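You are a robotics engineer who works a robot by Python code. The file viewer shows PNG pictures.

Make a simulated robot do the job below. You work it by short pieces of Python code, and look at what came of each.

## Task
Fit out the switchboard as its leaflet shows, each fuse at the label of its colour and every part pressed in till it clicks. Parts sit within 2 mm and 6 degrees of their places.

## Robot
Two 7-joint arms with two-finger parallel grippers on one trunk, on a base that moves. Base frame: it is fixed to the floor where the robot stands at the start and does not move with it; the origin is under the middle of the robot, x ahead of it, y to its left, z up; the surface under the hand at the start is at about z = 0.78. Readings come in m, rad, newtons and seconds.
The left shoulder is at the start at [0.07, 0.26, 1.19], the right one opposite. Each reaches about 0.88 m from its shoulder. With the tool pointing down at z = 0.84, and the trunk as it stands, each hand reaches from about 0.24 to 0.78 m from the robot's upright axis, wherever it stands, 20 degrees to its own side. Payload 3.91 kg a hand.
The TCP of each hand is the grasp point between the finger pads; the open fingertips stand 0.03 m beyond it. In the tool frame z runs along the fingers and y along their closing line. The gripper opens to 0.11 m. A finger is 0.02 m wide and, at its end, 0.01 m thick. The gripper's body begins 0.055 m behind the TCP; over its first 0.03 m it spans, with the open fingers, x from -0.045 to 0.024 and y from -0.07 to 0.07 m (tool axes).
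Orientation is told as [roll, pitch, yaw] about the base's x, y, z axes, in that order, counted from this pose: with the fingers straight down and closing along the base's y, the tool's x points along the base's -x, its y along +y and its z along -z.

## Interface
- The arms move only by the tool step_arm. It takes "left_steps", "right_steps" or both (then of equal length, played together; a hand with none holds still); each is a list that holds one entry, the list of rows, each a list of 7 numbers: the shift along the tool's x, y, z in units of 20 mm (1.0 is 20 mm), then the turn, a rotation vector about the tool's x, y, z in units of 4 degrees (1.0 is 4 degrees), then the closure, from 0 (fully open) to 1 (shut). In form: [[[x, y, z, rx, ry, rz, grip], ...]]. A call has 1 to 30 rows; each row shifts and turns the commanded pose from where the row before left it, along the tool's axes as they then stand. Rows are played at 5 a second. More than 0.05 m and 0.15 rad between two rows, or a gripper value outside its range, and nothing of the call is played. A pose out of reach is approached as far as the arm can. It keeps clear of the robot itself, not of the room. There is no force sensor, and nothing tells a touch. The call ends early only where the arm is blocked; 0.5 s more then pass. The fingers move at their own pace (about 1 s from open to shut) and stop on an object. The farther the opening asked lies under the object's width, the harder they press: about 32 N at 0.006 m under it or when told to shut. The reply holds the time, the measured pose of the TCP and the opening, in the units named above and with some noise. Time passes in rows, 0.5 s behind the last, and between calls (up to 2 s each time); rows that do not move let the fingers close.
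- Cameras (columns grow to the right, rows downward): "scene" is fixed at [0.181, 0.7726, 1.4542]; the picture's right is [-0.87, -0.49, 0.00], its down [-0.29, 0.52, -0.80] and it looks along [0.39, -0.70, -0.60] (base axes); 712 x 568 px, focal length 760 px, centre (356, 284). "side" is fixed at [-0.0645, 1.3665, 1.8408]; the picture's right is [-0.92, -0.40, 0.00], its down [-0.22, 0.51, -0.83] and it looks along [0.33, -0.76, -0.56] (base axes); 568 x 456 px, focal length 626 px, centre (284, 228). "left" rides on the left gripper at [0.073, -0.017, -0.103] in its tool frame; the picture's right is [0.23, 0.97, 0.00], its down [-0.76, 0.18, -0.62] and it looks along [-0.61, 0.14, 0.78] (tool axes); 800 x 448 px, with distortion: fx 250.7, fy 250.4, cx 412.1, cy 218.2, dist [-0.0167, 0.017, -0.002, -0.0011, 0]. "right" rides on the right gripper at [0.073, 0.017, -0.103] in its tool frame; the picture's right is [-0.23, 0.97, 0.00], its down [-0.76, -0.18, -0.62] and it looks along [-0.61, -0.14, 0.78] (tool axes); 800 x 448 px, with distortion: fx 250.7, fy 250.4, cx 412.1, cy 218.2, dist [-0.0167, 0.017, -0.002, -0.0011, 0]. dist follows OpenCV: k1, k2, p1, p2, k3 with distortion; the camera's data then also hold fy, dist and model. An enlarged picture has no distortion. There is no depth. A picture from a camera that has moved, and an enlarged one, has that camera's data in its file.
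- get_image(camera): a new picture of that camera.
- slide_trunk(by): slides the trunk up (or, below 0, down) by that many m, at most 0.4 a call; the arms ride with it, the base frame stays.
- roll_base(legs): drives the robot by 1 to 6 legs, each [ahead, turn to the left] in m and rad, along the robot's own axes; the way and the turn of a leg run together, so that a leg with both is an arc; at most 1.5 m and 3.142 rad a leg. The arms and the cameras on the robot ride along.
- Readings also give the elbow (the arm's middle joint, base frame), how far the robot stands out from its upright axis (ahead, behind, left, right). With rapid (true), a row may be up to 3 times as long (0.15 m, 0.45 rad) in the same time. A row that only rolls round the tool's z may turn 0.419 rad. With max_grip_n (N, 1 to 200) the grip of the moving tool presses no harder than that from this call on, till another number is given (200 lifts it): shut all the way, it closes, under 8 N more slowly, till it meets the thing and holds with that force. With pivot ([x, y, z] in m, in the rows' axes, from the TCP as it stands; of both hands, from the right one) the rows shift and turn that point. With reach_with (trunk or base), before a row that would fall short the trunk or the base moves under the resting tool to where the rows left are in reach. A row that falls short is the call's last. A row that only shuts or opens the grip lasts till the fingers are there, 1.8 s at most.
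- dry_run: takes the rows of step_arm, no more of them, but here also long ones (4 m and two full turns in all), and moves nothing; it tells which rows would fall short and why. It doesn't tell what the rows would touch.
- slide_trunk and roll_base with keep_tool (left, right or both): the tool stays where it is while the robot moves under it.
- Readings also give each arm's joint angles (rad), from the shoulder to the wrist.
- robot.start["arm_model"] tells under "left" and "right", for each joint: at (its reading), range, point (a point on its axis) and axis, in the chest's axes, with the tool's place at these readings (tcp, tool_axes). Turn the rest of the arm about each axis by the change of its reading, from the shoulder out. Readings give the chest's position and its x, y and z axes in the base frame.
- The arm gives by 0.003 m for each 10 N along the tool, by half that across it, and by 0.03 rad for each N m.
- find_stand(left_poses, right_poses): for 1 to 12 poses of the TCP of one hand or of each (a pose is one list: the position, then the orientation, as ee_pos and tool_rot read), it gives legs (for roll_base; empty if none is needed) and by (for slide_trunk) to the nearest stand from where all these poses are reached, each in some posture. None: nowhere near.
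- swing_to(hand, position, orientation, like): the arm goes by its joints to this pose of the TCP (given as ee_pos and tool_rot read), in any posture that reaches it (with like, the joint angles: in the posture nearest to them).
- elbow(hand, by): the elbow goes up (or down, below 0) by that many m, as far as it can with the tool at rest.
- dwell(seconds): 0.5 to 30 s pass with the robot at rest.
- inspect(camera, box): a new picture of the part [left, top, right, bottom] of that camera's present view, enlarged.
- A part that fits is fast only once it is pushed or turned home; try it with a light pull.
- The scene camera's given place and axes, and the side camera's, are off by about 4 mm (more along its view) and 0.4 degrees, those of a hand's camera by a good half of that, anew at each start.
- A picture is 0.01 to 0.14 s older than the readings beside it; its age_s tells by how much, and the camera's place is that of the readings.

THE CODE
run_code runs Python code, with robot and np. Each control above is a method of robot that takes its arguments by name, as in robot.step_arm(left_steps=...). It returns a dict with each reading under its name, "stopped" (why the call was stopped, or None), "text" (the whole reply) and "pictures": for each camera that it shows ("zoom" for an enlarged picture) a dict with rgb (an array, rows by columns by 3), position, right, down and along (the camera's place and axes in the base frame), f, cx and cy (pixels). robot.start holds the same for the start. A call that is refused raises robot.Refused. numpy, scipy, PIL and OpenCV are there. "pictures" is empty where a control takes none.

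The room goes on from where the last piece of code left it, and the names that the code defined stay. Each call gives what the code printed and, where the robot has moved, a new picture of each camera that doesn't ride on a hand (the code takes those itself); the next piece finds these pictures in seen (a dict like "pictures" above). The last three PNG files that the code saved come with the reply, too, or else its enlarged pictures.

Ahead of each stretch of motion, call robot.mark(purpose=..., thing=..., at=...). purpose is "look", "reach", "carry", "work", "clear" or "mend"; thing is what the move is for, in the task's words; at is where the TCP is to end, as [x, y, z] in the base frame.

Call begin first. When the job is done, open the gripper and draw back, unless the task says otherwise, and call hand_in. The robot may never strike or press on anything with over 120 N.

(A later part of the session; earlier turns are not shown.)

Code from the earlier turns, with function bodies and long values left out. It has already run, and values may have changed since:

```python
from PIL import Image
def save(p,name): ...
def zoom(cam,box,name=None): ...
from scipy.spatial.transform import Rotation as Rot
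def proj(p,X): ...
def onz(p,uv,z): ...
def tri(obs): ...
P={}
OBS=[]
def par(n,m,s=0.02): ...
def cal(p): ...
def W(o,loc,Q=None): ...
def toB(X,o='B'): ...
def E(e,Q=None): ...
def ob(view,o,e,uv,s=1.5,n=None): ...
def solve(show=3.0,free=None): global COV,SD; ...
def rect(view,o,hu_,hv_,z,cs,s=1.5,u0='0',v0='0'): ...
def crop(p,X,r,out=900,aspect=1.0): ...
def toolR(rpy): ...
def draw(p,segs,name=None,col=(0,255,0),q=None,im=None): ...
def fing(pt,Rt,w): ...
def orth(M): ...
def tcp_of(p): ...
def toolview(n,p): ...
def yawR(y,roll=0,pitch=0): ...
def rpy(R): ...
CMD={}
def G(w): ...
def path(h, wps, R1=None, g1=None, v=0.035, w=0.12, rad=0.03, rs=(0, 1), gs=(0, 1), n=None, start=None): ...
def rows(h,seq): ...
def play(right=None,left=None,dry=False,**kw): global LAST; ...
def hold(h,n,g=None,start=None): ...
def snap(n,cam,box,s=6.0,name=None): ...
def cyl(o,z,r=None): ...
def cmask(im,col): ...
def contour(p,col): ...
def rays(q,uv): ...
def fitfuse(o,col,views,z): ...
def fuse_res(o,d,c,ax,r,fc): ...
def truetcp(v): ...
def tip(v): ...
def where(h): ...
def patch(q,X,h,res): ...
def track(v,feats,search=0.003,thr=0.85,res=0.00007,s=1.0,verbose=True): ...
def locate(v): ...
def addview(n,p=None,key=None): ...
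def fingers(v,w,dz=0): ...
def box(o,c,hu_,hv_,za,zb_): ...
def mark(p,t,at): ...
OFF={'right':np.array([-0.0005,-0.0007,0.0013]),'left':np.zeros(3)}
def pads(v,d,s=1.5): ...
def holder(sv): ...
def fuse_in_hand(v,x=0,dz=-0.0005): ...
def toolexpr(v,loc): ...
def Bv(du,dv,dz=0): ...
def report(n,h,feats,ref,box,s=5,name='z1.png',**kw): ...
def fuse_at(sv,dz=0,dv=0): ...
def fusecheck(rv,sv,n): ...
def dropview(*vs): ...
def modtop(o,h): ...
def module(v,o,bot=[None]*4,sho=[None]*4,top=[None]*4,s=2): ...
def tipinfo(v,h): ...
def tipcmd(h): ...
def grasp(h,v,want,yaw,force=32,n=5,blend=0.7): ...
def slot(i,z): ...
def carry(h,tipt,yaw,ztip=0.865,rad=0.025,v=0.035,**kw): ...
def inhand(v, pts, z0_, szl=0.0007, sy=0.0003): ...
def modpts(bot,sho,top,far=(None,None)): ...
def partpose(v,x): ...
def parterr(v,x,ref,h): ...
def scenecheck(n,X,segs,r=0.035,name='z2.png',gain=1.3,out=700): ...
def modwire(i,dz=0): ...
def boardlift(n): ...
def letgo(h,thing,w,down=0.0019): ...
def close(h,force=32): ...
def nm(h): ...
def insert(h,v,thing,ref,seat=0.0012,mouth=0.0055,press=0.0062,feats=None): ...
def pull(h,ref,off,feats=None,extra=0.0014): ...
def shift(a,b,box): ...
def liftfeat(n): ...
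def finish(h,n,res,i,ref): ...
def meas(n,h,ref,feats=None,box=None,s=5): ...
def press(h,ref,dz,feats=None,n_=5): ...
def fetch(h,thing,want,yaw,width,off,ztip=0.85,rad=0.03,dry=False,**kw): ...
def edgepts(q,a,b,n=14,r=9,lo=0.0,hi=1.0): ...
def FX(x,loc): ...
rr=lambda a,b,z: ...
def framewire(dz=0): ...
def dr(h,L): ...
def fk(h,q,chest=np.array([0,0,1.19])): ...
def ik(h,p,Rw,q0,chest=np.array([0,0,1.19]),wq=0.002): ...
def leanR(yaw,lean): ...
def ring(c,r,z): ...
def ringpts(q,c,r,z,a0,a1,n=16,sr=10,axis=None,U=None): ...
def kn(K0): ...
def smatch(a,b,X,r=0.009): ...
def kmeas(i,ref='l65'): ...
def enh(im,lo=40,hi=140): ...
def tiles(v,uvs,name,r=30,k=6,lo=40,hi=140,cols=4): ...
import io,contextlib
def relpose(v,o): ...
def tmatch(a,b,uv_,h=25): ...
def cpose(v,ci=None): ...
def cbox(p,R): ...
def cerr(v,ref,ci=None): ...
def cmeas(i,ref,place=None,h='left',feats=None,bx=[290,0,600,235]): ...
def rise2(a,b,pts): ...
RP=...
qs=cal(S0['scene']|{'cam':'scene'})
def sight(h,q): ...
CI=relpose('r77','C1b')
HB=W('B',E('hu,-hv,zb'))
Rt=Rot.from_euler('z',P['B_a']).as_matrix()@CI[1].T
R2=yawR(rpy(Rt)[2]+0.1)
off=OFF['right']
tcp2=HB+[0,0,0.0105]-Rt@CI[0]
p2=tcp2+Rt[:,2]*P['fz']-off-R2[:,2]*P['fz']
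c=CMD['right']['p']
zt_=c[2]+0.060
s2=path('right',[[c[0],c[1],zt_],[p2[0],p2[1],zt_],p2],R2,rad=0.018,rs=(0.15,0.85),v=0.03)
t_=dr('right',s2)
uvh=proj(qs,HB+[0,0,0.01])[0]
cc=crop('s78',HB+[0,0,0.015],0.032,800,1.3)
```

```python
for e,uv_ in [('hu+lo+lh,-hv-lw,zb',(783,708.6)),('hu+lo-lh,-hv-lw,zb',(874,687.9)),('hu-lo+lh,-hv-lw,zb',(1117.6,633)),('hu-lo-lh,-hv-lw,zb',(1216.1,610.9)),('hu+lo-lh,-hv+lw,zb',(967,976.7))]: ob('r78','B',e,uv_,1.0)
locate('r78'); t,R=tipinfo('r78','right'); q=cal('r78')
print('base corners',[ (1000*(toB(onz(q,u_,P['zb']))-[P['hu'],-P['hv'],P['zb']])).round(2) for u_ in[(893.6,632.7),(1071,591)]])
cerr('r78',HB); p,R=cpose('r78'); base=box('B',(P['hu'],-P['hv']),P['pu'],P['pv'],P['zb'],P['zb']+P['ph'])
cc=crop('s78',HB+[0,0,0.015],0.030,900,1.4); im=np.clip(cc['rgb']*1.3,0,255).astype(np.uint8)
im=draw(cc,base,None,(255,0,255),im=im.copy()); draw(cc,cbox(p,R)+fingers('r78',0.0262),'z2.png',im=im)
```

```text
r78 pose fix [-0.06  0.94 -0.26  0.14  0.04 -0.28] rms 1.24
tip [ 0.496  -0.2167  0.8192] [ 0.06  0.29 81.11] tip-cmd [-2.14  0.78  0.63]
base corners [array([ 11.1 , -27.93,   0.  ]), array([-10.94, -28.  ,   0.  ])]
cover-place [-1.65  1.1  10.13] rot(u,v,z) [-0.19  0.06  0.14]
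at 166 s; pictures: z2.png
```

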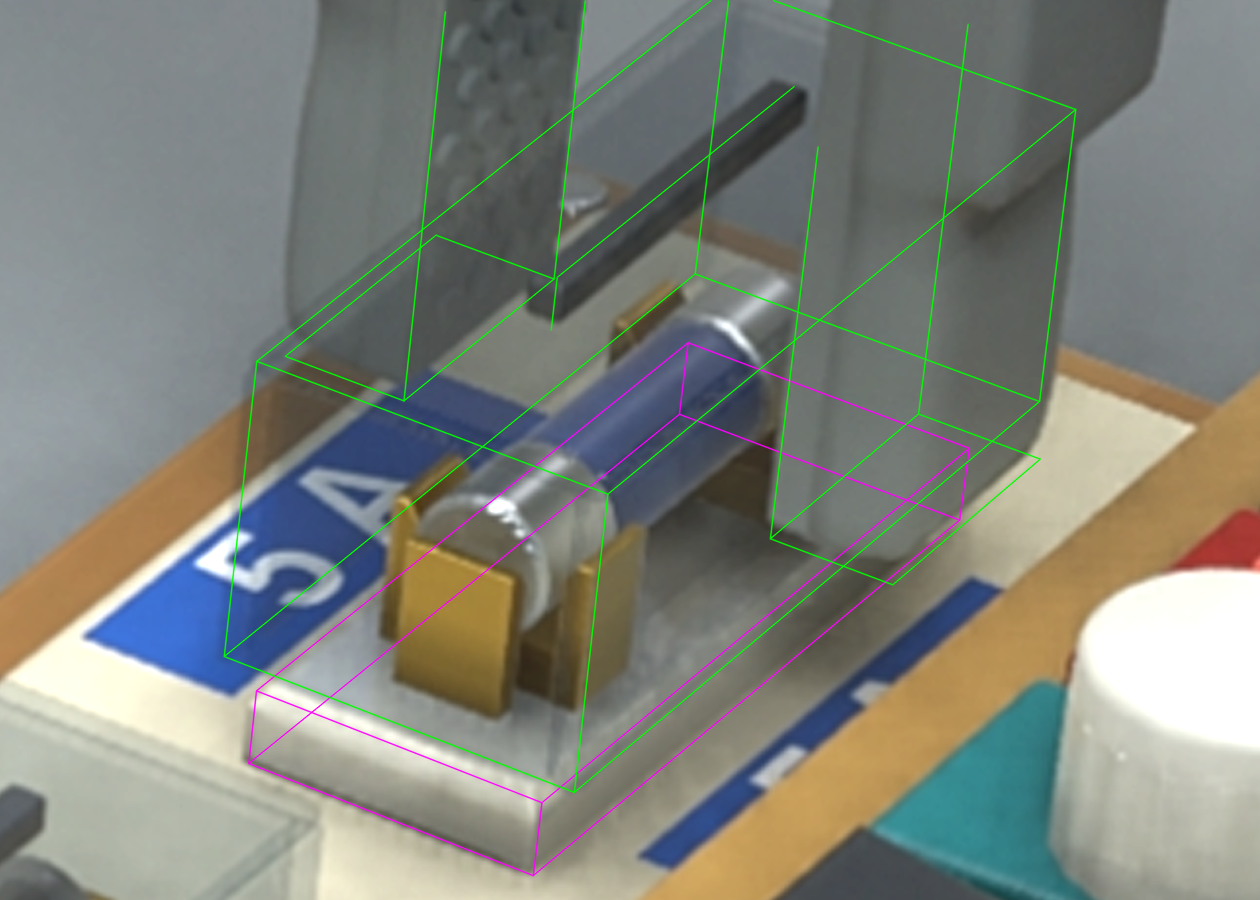

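```python
c=CMD['right']['p']; d=Bv(0.0014,-0.0009,-0.0055)
mark('work','clear cover',c+d-[0,0,0.004])
play(right=path('right',[c+d*[1,1,0.25],c+d],n=4))
CFR=[('B',e,'r78',h_) for e,h_ in [('hu-lo-lh,-hv-lw,zb',.003),('hu-lo+lh,-hv-lw,zb',.0015),('hu+lo+lh,-hv-lw,zb',.003),('hu-lo,-hv-0.006,zb',.0035),('hu+lo+0.003,-hv-0.006,zb',.0025),('0.0283,-0.0835,zb+0.02',.003),('0.0283,-0.0835,zb',.002),('0.009,-2.5*pit,zb+0.0245',.005),('0.0195,-2.5*pit+0.0125,zb+0.0245',.003),('0.0195,-1.5*pit+0.0125,zb+0.0245',.003),('0.0195,-0.5*pit+0.0125,zb+0.0245',.003)]]
bxR=[240,30,520,240]
cmeas(79,'r78',HB,'right',CFR,bxR)
```

```text
t=166.6 right n=4 cmd=[ 0.4994 -0.2186  0.843 ] [ 0.   0.  81.1] err(mm)=[-1.1 -1.6  0.8] rot=[ 0.1  0.3 81.1] w=0.0262 q=[1.672, 0.494, -2.039, 1.822, -1.145, -0.014, 1.459]
r79 tcp [ 0.4991 -0.2189  0.8442] err [-0.29 -0.37  1.21] rpy [ 0.07  0.2  81.13]
r79 tracked 7 of 11 shift [0.4 0.6 0. ] sd [0.09 0.05 0.  ]
r79 pose fix [-0.46  0.23  0.03 -0.12 -0.13 -0.39] rms 0.59
r79 tracked 7 of 11 shift [0.01 0.   0.  ] sd [0.07 0.04 0.  ]
r79 pose fix [-0.46  0.23  0.03 -0.12 -0.12 -0.41] rms 0.59
tip [ 0.4987 -0.2185  0.8144] [ 0.07  0.21 81.11] tip-cmd [-0.69  0.11  1.35]
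cover-place [ 1.28 -0.22  5.34] rot(u,v,z) [-0.11  0.07  0.14]
at 167 s; pictures: scene, side, z1.png, z2.png, z3.png
```

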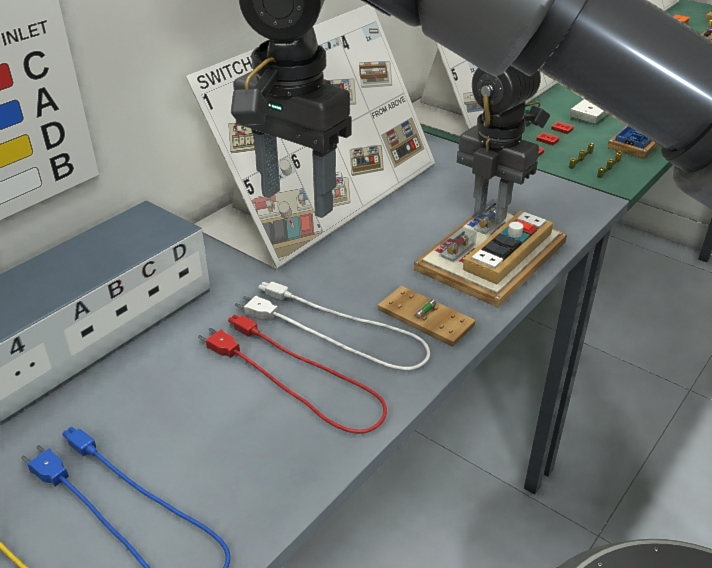

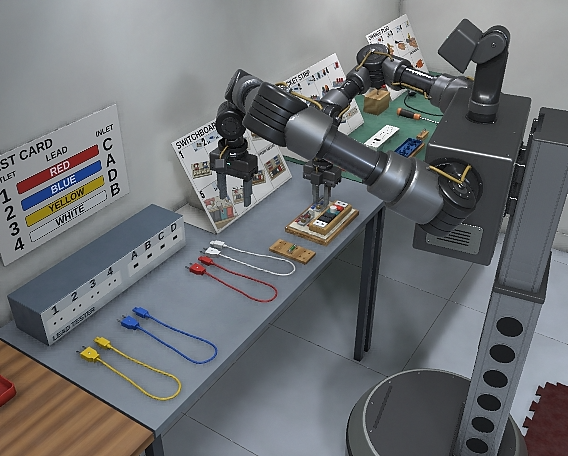

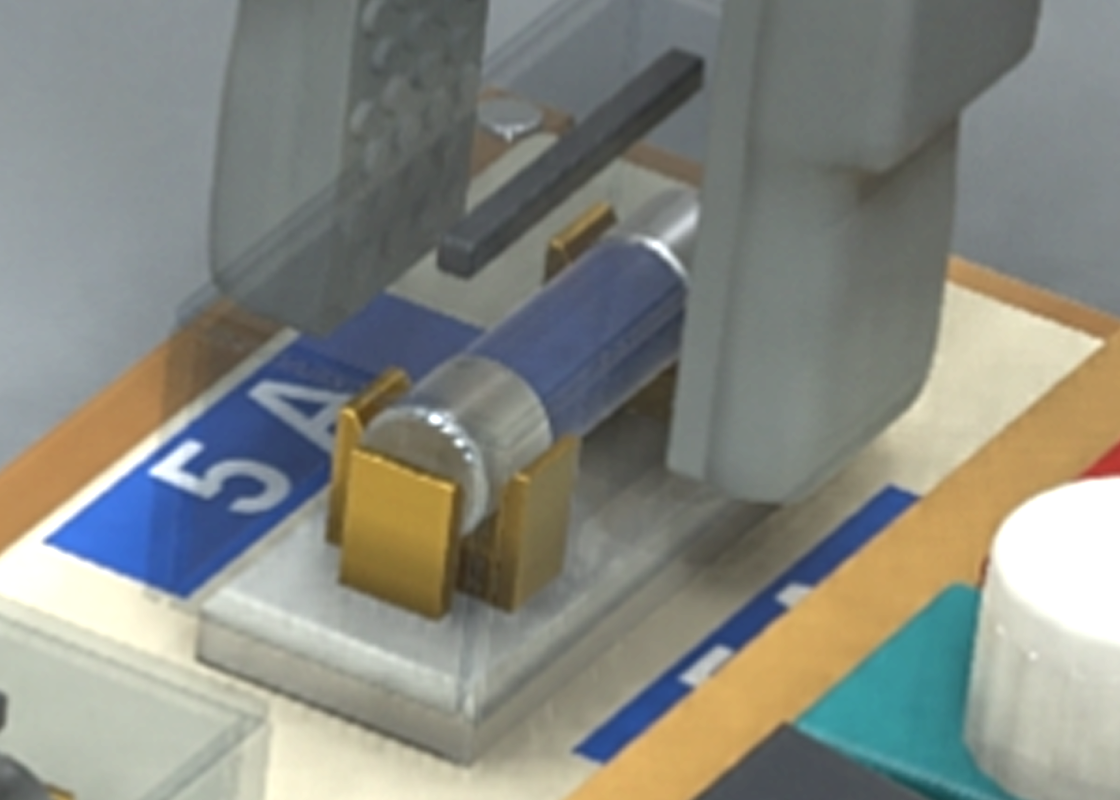

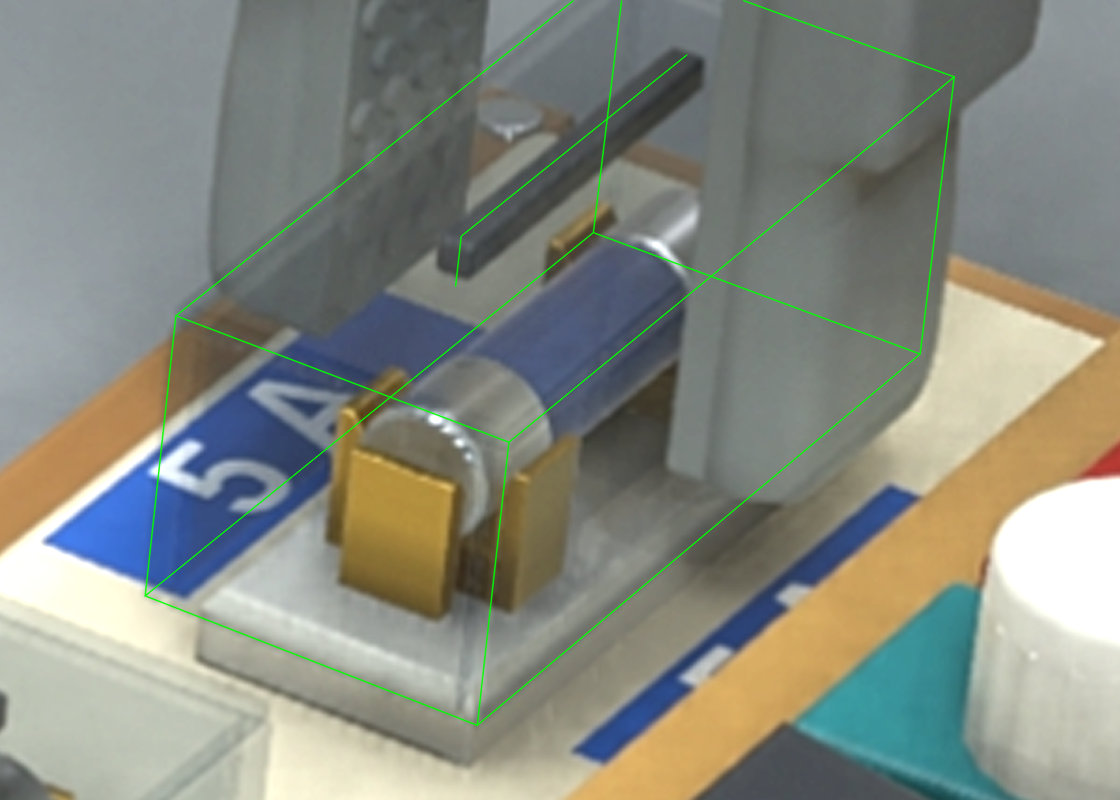

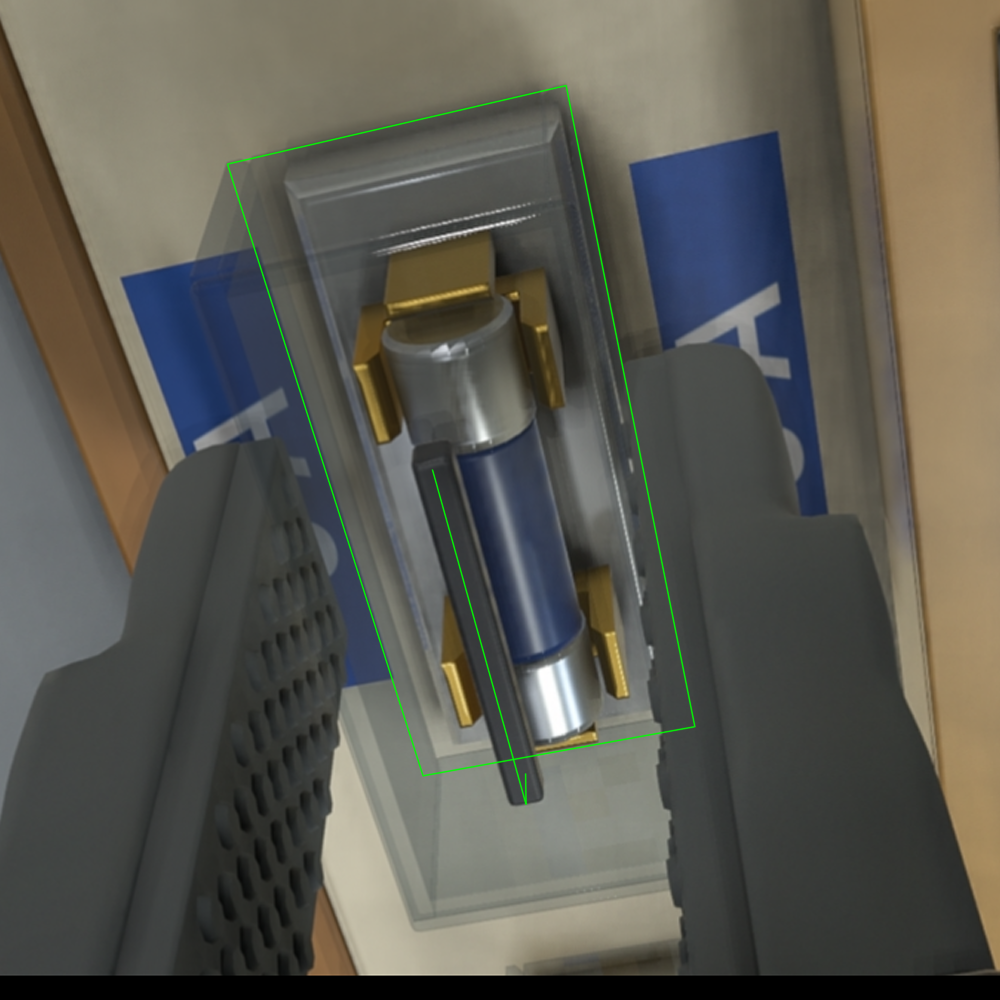

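```python
c=CMD['right']['p']; d=Bv(-0.0010,0.0001,-0.0112)
mark('work','clear cover',c+d)
s_=path('right',[c+d*[1,1,0.06]],n=1); s_+=path('right',[c+d],n=6,start=s_[-1])
play(right=s_)
cmeas(80,'r79',HB,'right',CFR,bxR)
```

```text
t=168.1 right n=7 cmd=[ 0.4984 -0.2183  0.8318] [ 0.   0.  81.1] err(mm)=[-1.5 -1.4  7.1] rot=[-0.2 -0.2 81.1] w=0.0262 q=[1.658, 0.497, -2.039, 1.819, -1.136, -0.028, 1.452]
r80 tcp [ 0.4978 -0.2189  0.8403] err [-0.57 -0.58  8.53] rpy [-0.16 -0.15 81.1 ]
r80 tracked 7 of 11 shift [0.15 0.24 0.  ] sd [0.17 0.19 0.  ]
r80 pose fix [-0.58  0.42 -0.91 -0.08 -0.06 -0.26] rms 0.42
r80 tracked 7 of 11 shift [-0.    0.01  0.  ] sd [0.05 0.04 0.  ]
r80 pose fix [-0.58  0.42 -0.92 -0.09 -0.07 -0.26] rms 0.4
tip [ 0.4974 -0.2181  0.8096] [-0.16 -0.14 81.08] tip-cmd [-0.94  0.25  7.72]
cover-place [0.05 0.03 0.52] rot(u,v,z) [ 0.25 -0.16  0.11]
at 168 s; pictures: scene, side, z1.png, z2.png, z3.png
```

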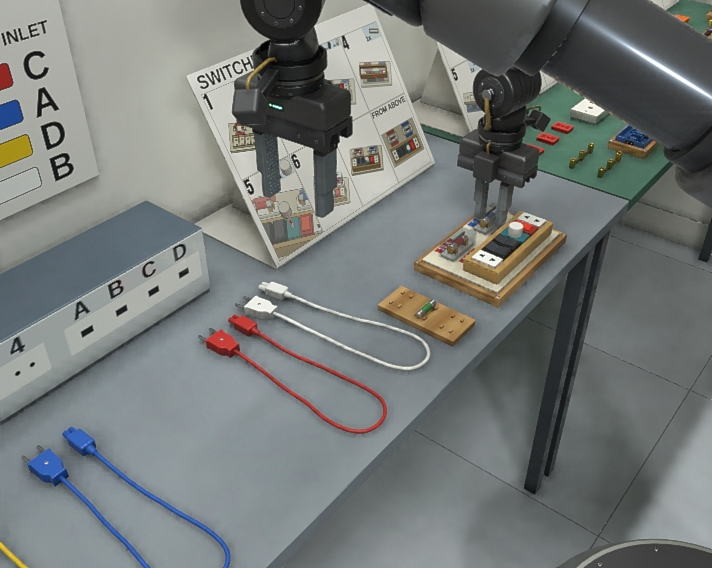

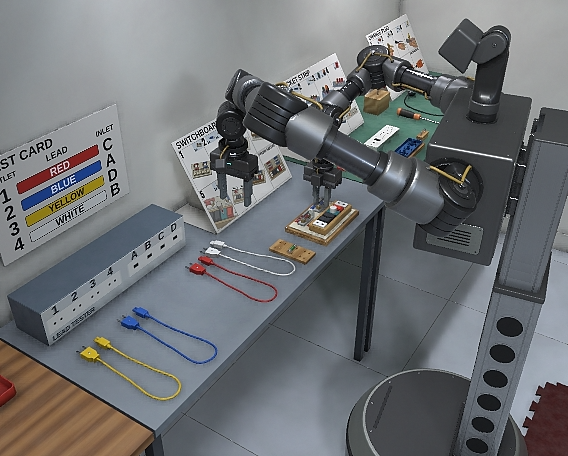

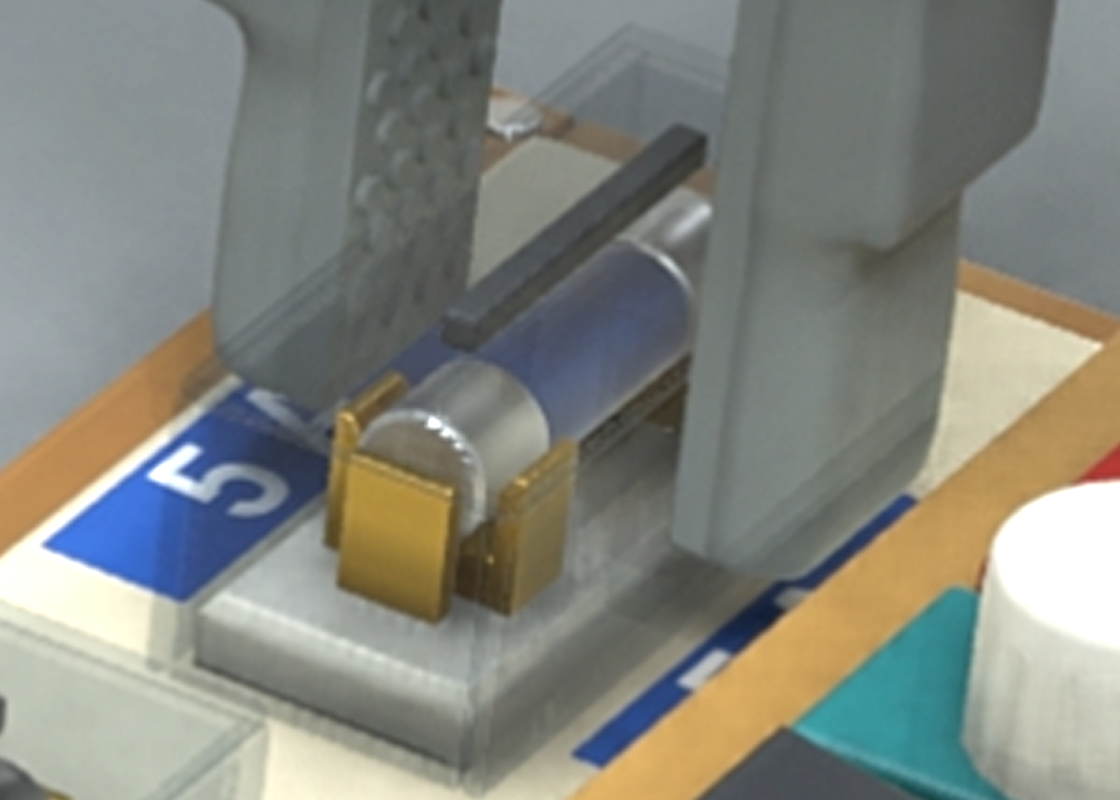

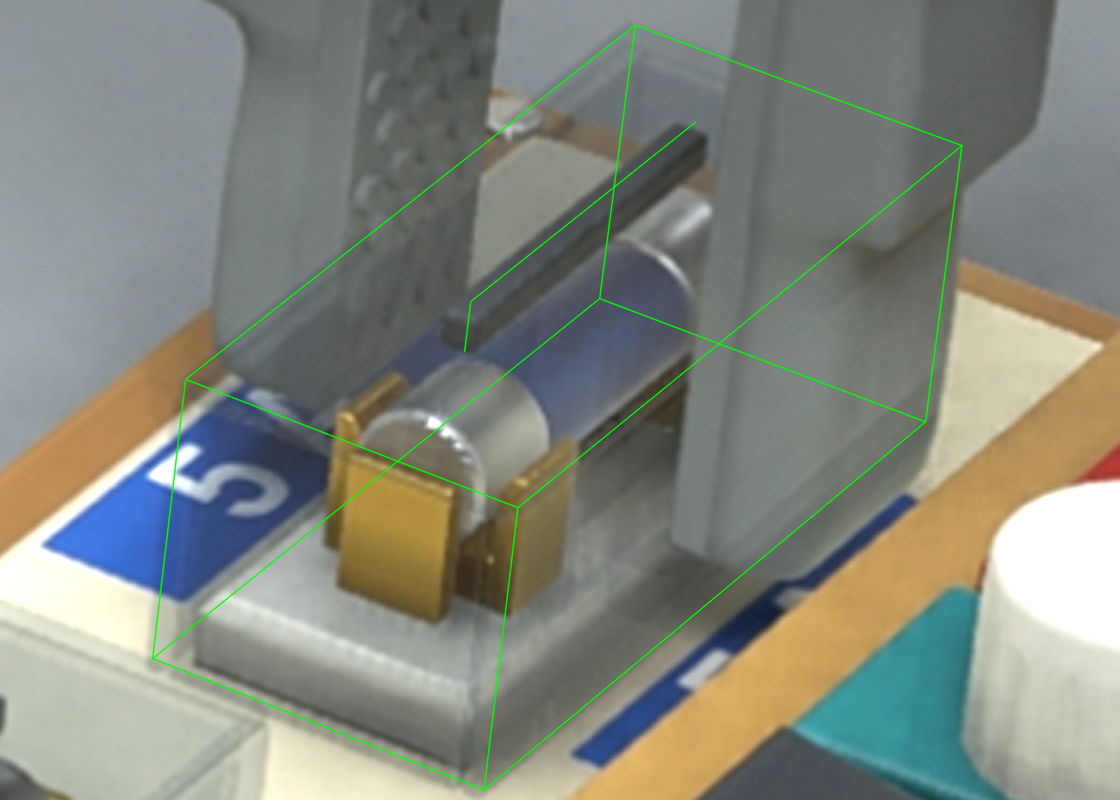

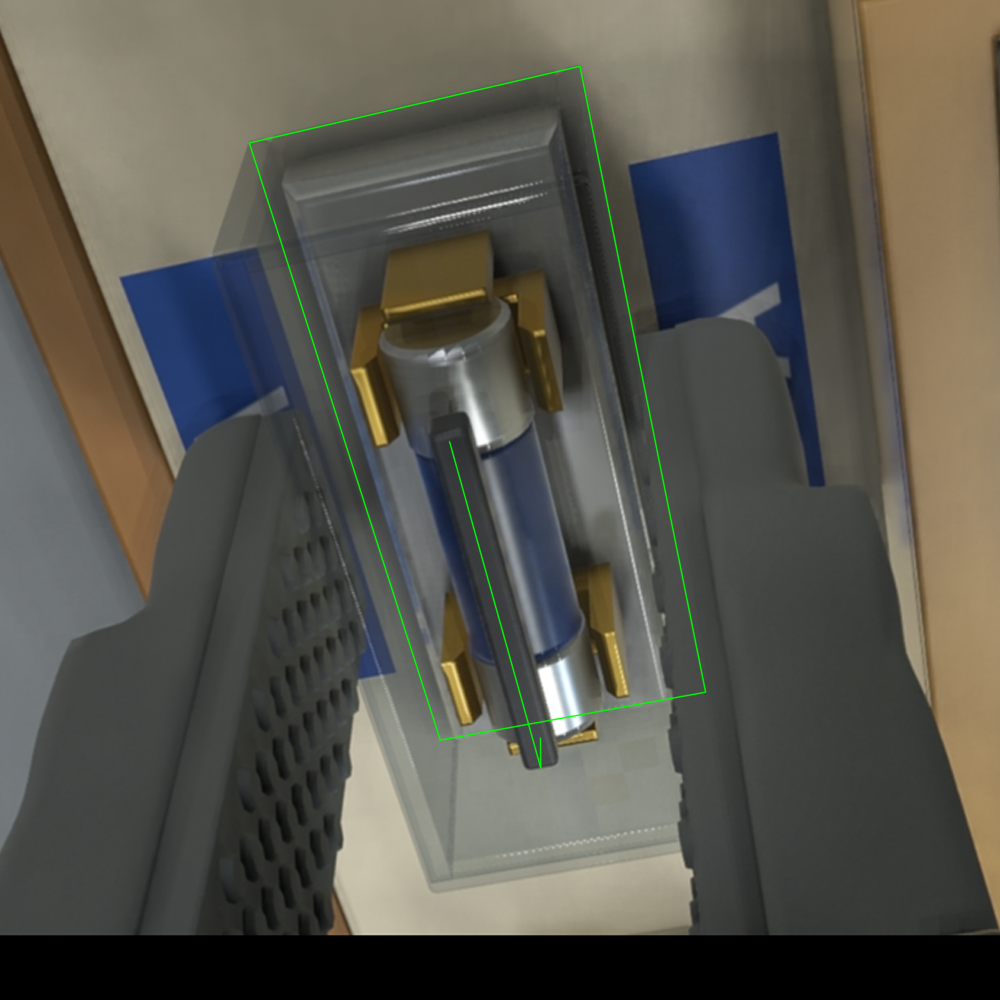

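```python
c=CMD['right']['p']; d=Bv(0,0,0.0077+0.0014)
mark('work','clear cover',c+d)
play(right=path('right',[c+d],n=4))
cmeas(81,'r80',HB,'right',CFR,bxR)
snap('s81b','scene',[410,195,570,310],6); rise2('s76b','s81b',RP)
```

```text
t=169.2 right n=4 cmd=[ 0.4984 -0.2183  0.8409] [ 0.   0.  81.1] err(mm)=[-0.9 -1.6 -1.8] rot=[-0.2 -0.1 81.1] w=0.0262 q=[1.662, 0.497, -2.035, 1.826, -1.143, -0.028, 1.459]
r81 tcp [ 0.4977 -0.2186  0.8397] err [-0.66 -0.25 -1.17] rpy [-0.02  0.13 81.07]
r81 tracked 7 of 11 shift [-0.21  0.01  0.  ] sd [0.1  0.09 0.  ]
r81 pose fix [-0.4   0.19 -0.4   0.22 -0.35  0.24] rms 0.49
r81 tracked 7 of 11 shift [-0.   -0.01  0.  ] sd [0.05 0.05 0.  ]
r81 pose fix [-0.4   0.2  -0.39  0.23 -0.37  0.3 ] rms 0.5
tip [ 0.4974 -0.2181  0.8095] [-0.04  0.12 81.09] tip-cmd [-0.94  0.22 -1.46]
cover-place [ 0.03 -0.03  0.44] rot(u,v,z) [-0.01 -0.03  0.12]
rise [('hu+lo,hv+0.018,zb', 0.0), ('hu+lo,-hv+0.018,zb', 0.3), ('0.009,2.5*pit,zb+0.025', -0.0), ('-0.009,2.5*pit,zb+0.025', -0.0), ('0.009,-2.5*pit,zb+0.025', 0.4), ('-0.009,-2.5*pit,zb+0.025', 0.5), ('0,-0.5*pit,zb+0.04', -0.7)]
at 169 s; pictures: scene, side, z1.png, z2.png, z3.png
```

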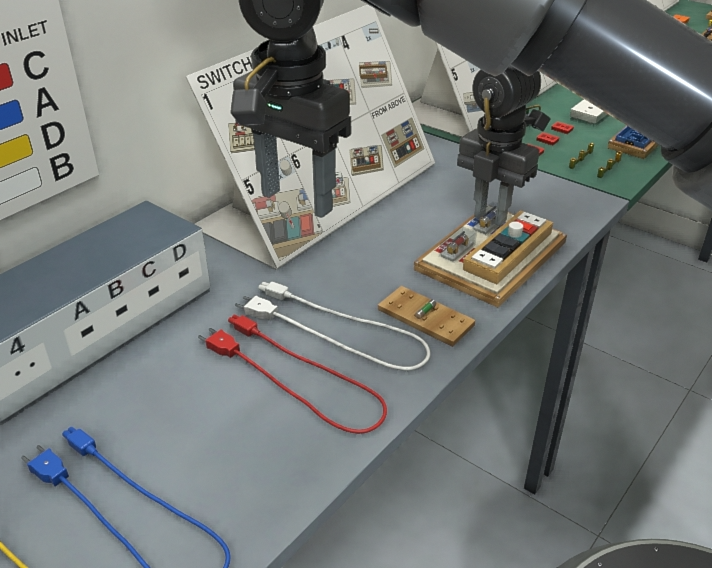

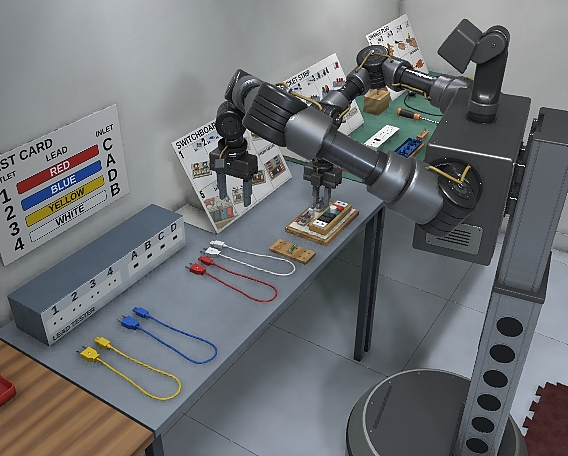

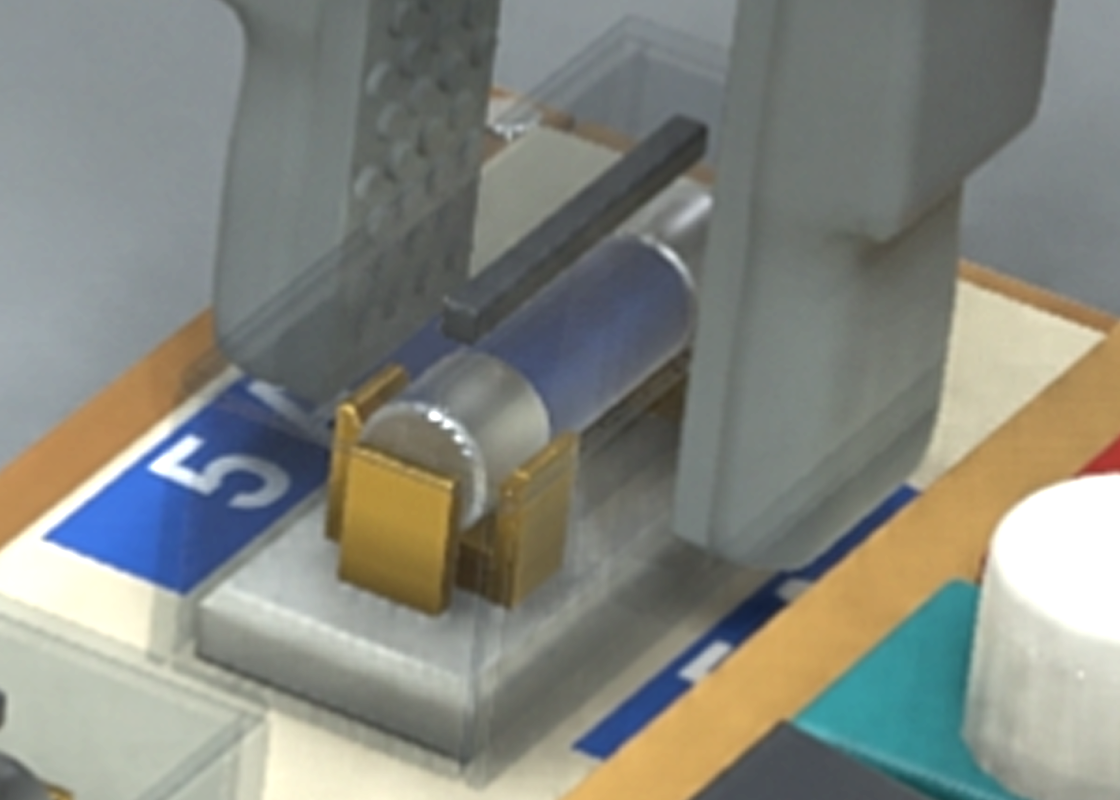

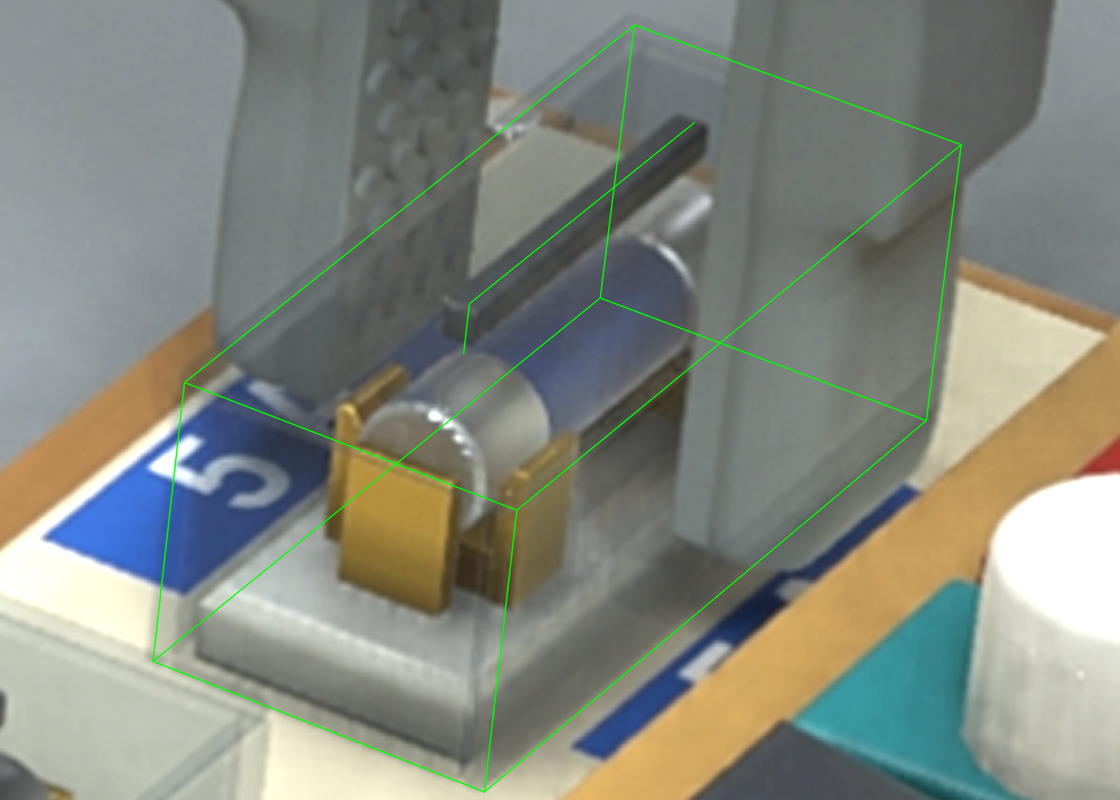

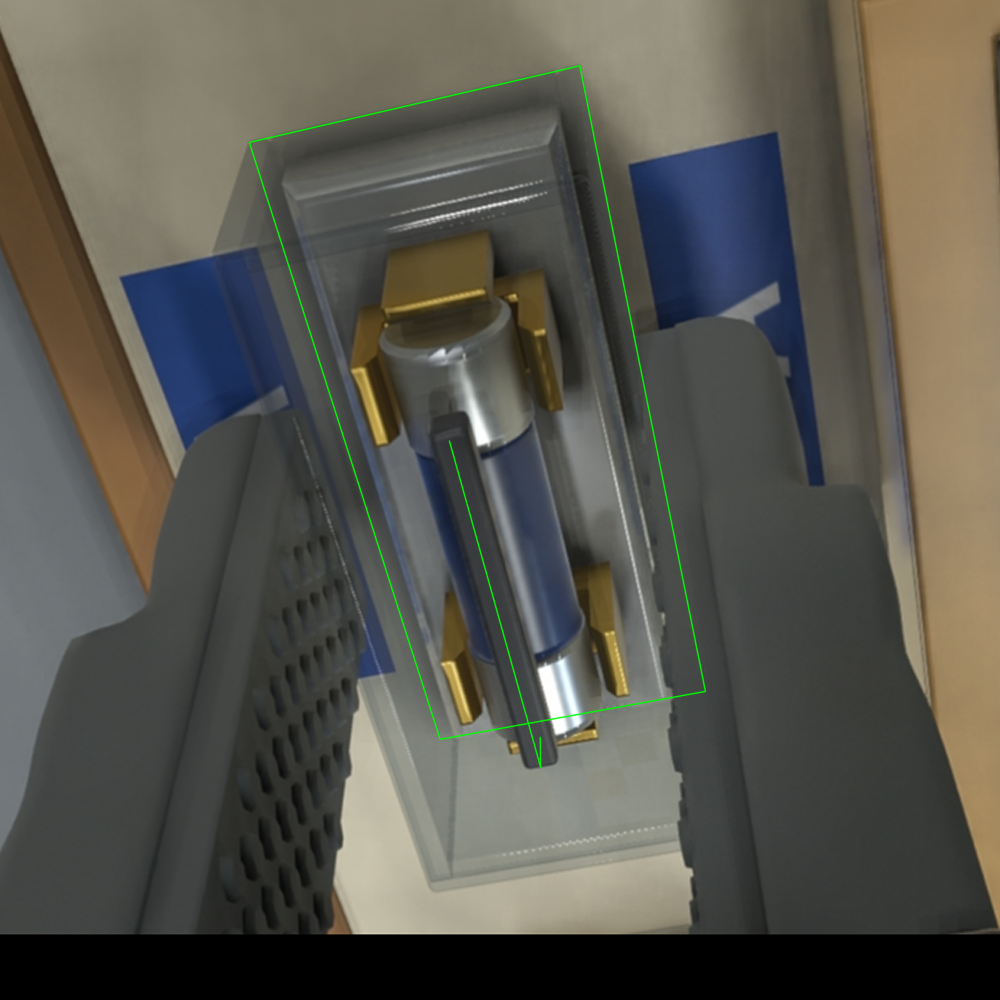

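```python
letgo('right','clear cover',0.038,down=0.0020)
c=CMD['right']['p']; pe=np.array([0.49,-0.31,1.0])
s_=path('right',[c+[0,0,0.07],pe],None,0.0,rad=0.035,gs=(0.35,0.95),v=0.04)
t_=dr('right',s_); print(t_); assert 'every row' in t_
mark('clear','switchboard',pe); play(right=s_)
snap('s82b','scene',[410,195,570,310],6,'z1.png'); rise2('s76b','s82b',RP)
snap('s82l','scene',[180,0,440,270],5,'z2.png')
r=robot.get_image(camera='right'); save(r['pictures']['right'],'z3.png')
```

```text
t=170.1 right n=3 cmd=[ 0.4984 -0.2183  0.8389] [ 0.   0.  81.1] err(mm)=[-0.6 -1.7 -0.2] rot=[-0.1 -0.3 81.1] w=0.038 q=[1.66, 0.499, -2.035, 1.824, -1.14, -0.028, 1.456]
every row is in reach
t=171.8 right n=6 cmd=[ 0.49 -0.31  1.  ] [ 0.   0.  81.1] err(mm)=[-2.2  1.   0. ] rot=[ 0.2  0.  81.2] w=0.1102 q=[2.049, 0.73, -2.049, 1.967, -1.3, 0.271, 1.344]
rise [('hu+lo,hv+0.018,zb', -0.1), ('hu+lo,-hv+0.018,zb', -0.2), ('0.009,2.5*pit,zb+0.025', -0.1), ('-0.009,2.5*pit,zb+0.025', -0.1), ('0.009,-2.5*pit,zb+0.025', -0.1), ('-0.009,-2.5*pit,zb+0.025', -0.1)]
at 172 s; pictures: scene, side, z1.png, z2.png, z3.png
```

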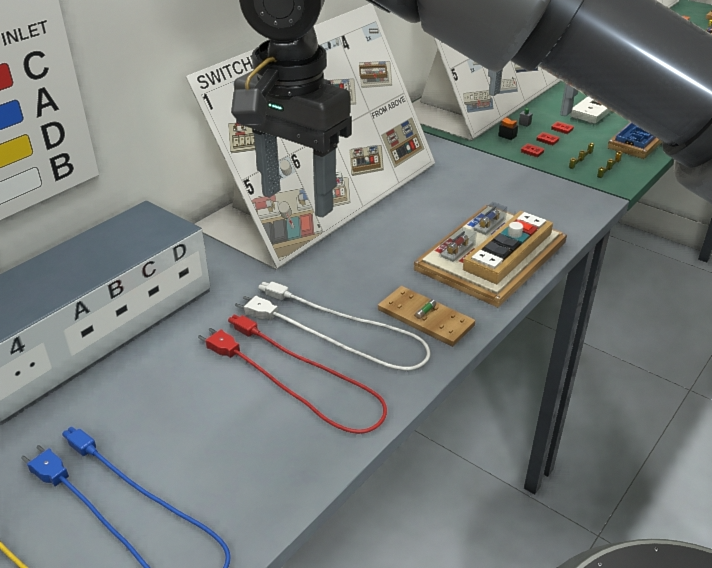

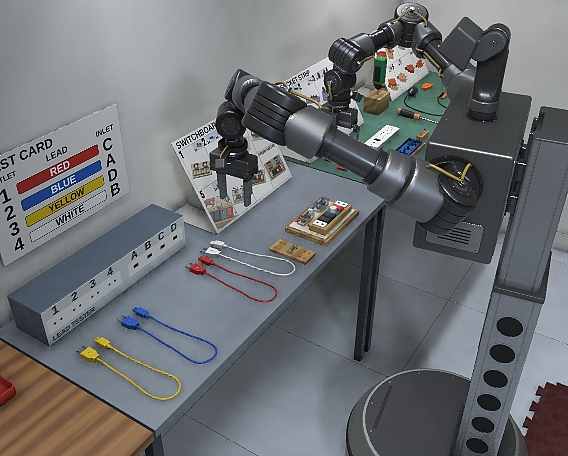

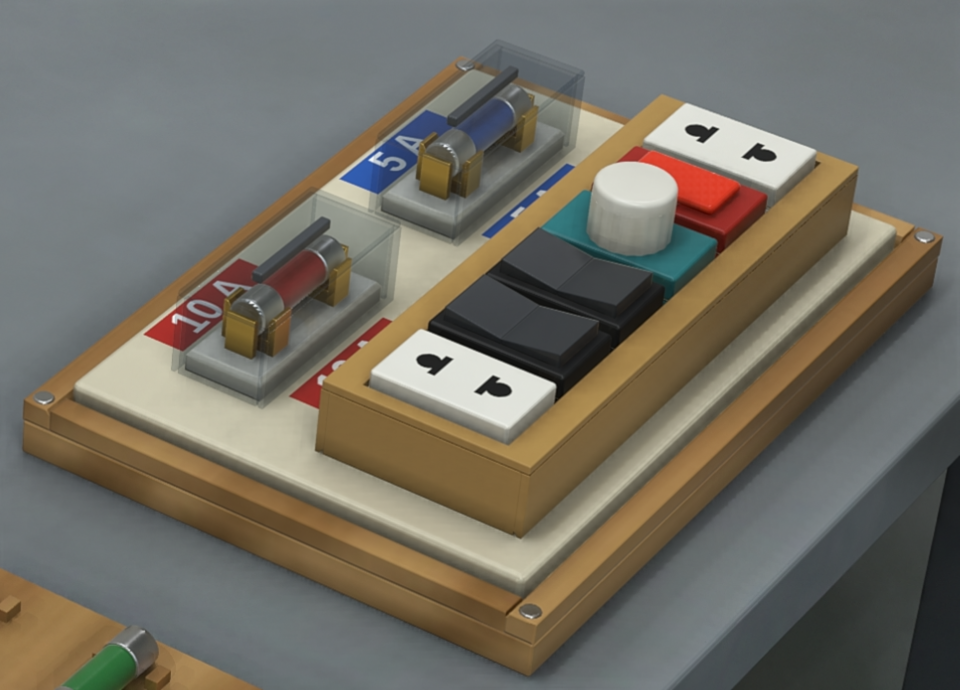

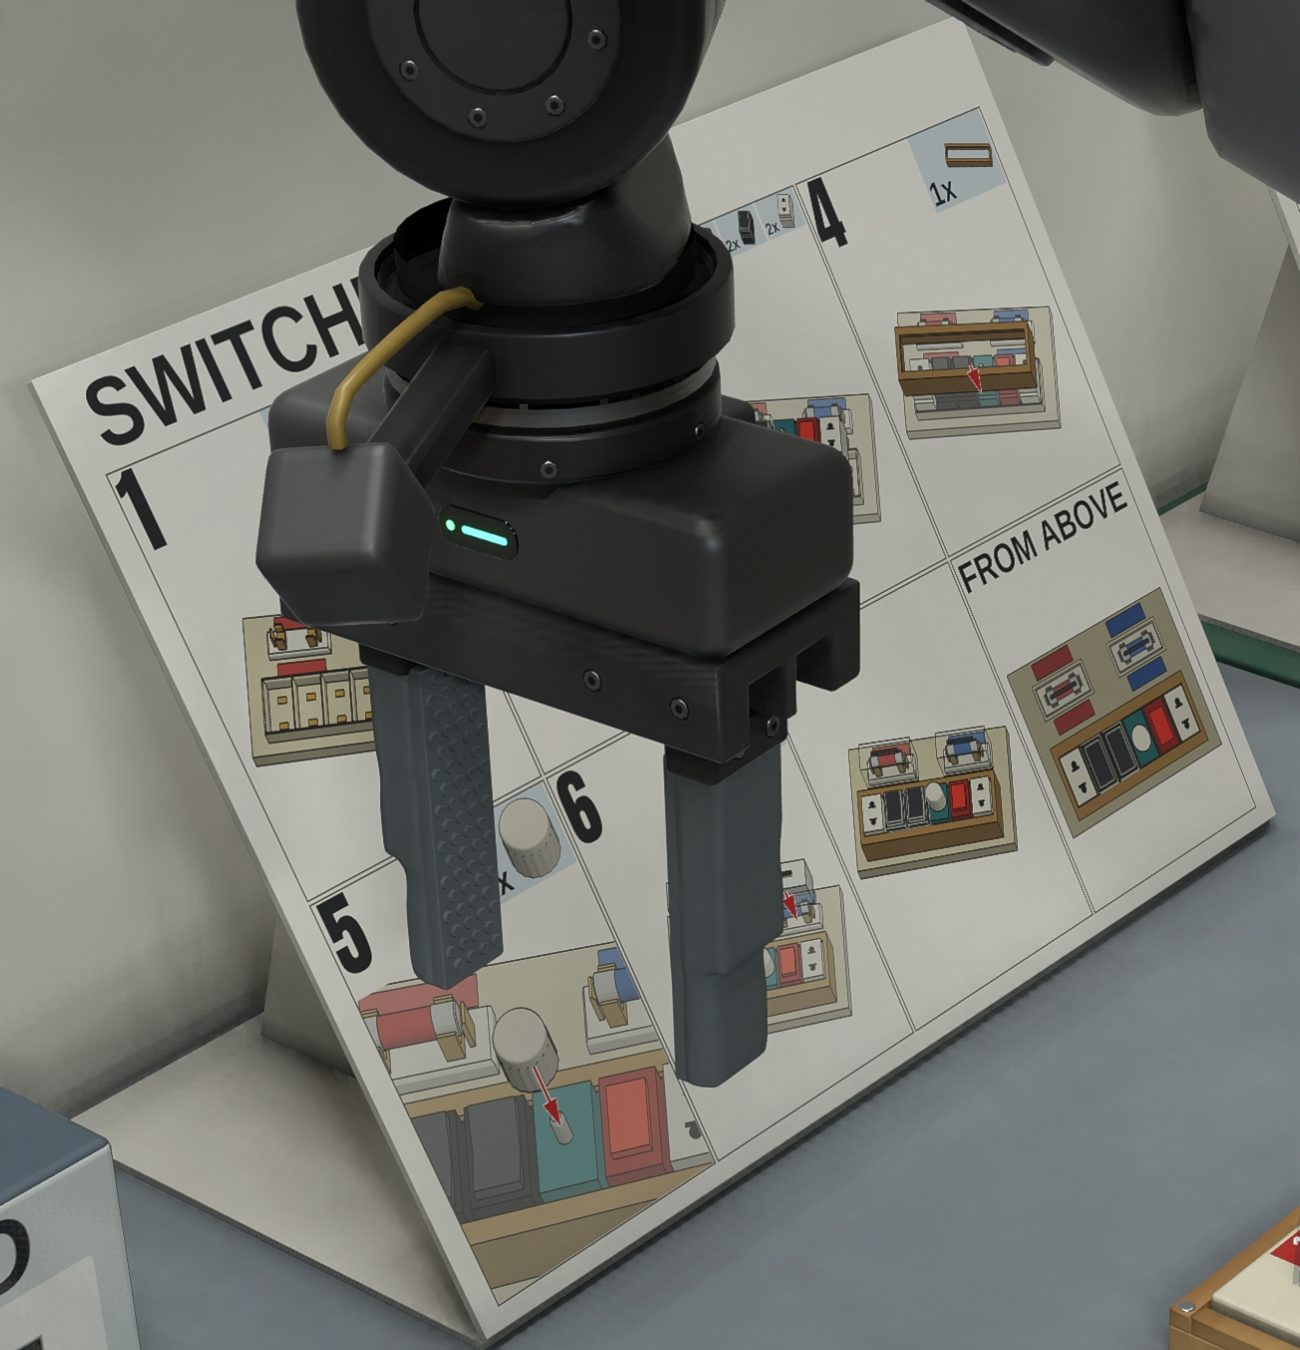

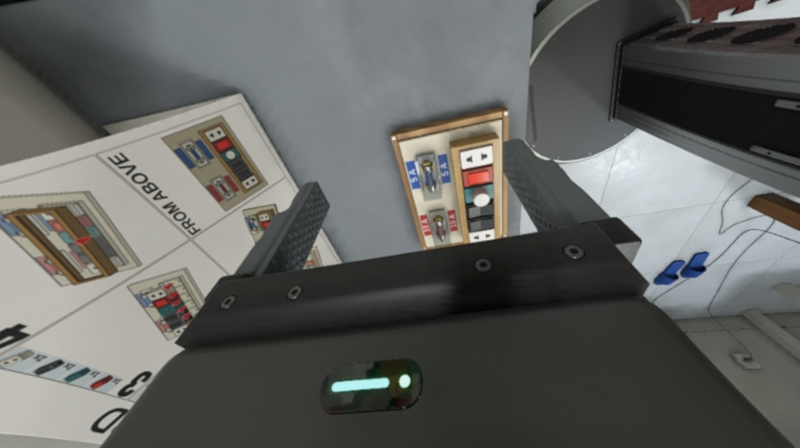

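```python
a=zoom('right',[380,100,520,255]); b=zoom('right',[150,100,290,225])
ia=Image.fromarray(a['rgb']); ib=Image.fromarray(b['rgb']); H=700
ia=ia.resize((int(ia.width*H/ia.height),H),Image.LANCZOS); ib=ib.resize((int(ib.width*H/ib.height),H),Image.LANCZOS)
Image.fromarray(np.hstack([np.array(ib),np.array(ia)])).save('z1.png')
s0=robot.start['pictures']; n1=robot.get_image(camera='scene')['pictures']['scene']['rgb']; n2=robot.get_image(camera='side')['pictures']['side']['rgb']
Image.fromarray(np.hstack([s0['scene']['rgb'],n1])).save('z2.png'); Image.fromarray(np.hstack([s0['side']['rgb'],n2])).save('z3.png')
```

```text
at 172 s; pictures: z2.png, z3.png
```

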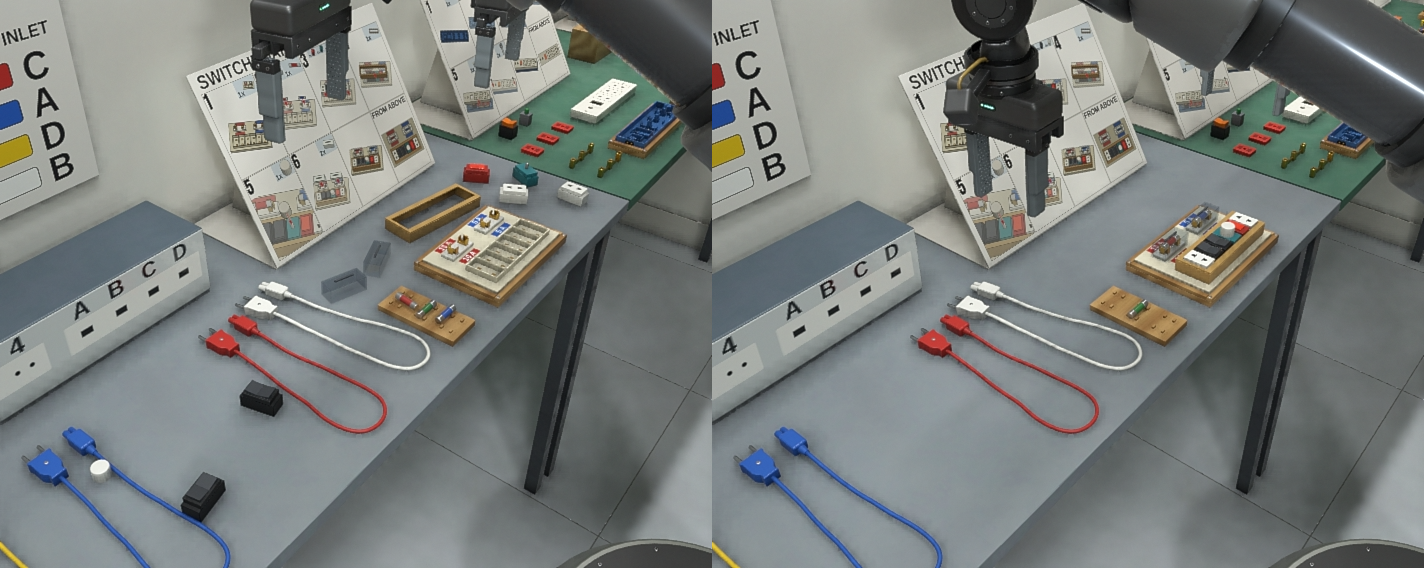

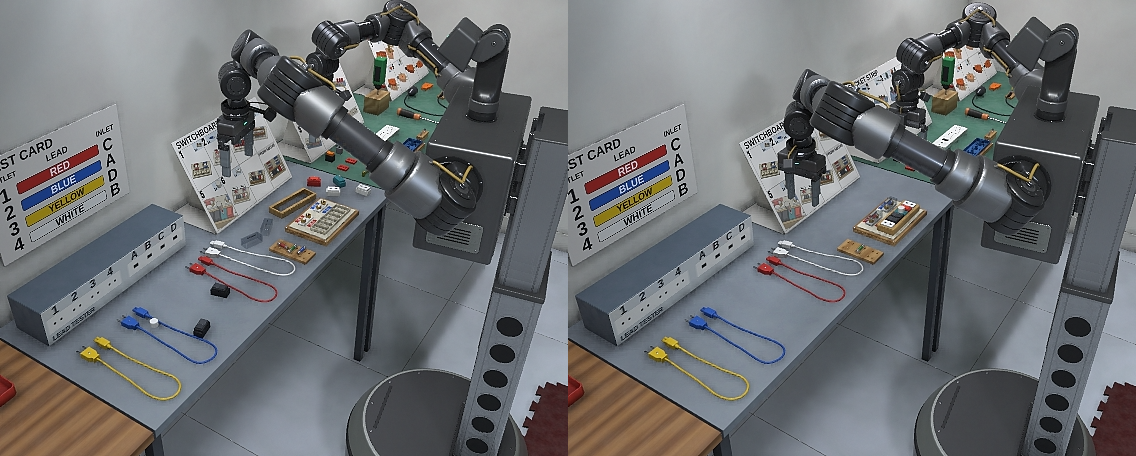

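```python
Image.fromarray(np.hstack([np.array(ib),np.array(ia)])).save('final_cmp.png'); print(ia.size,ib.size)
```

```text
(1250, 700) (1250, 700)
at 172 s; pictures: none, as the robot has not moved
```

```python
ib.save('z1.png'); ia.save('z2.png')
```

```text
at 172 s; pictures: z1.png, z2.png
```

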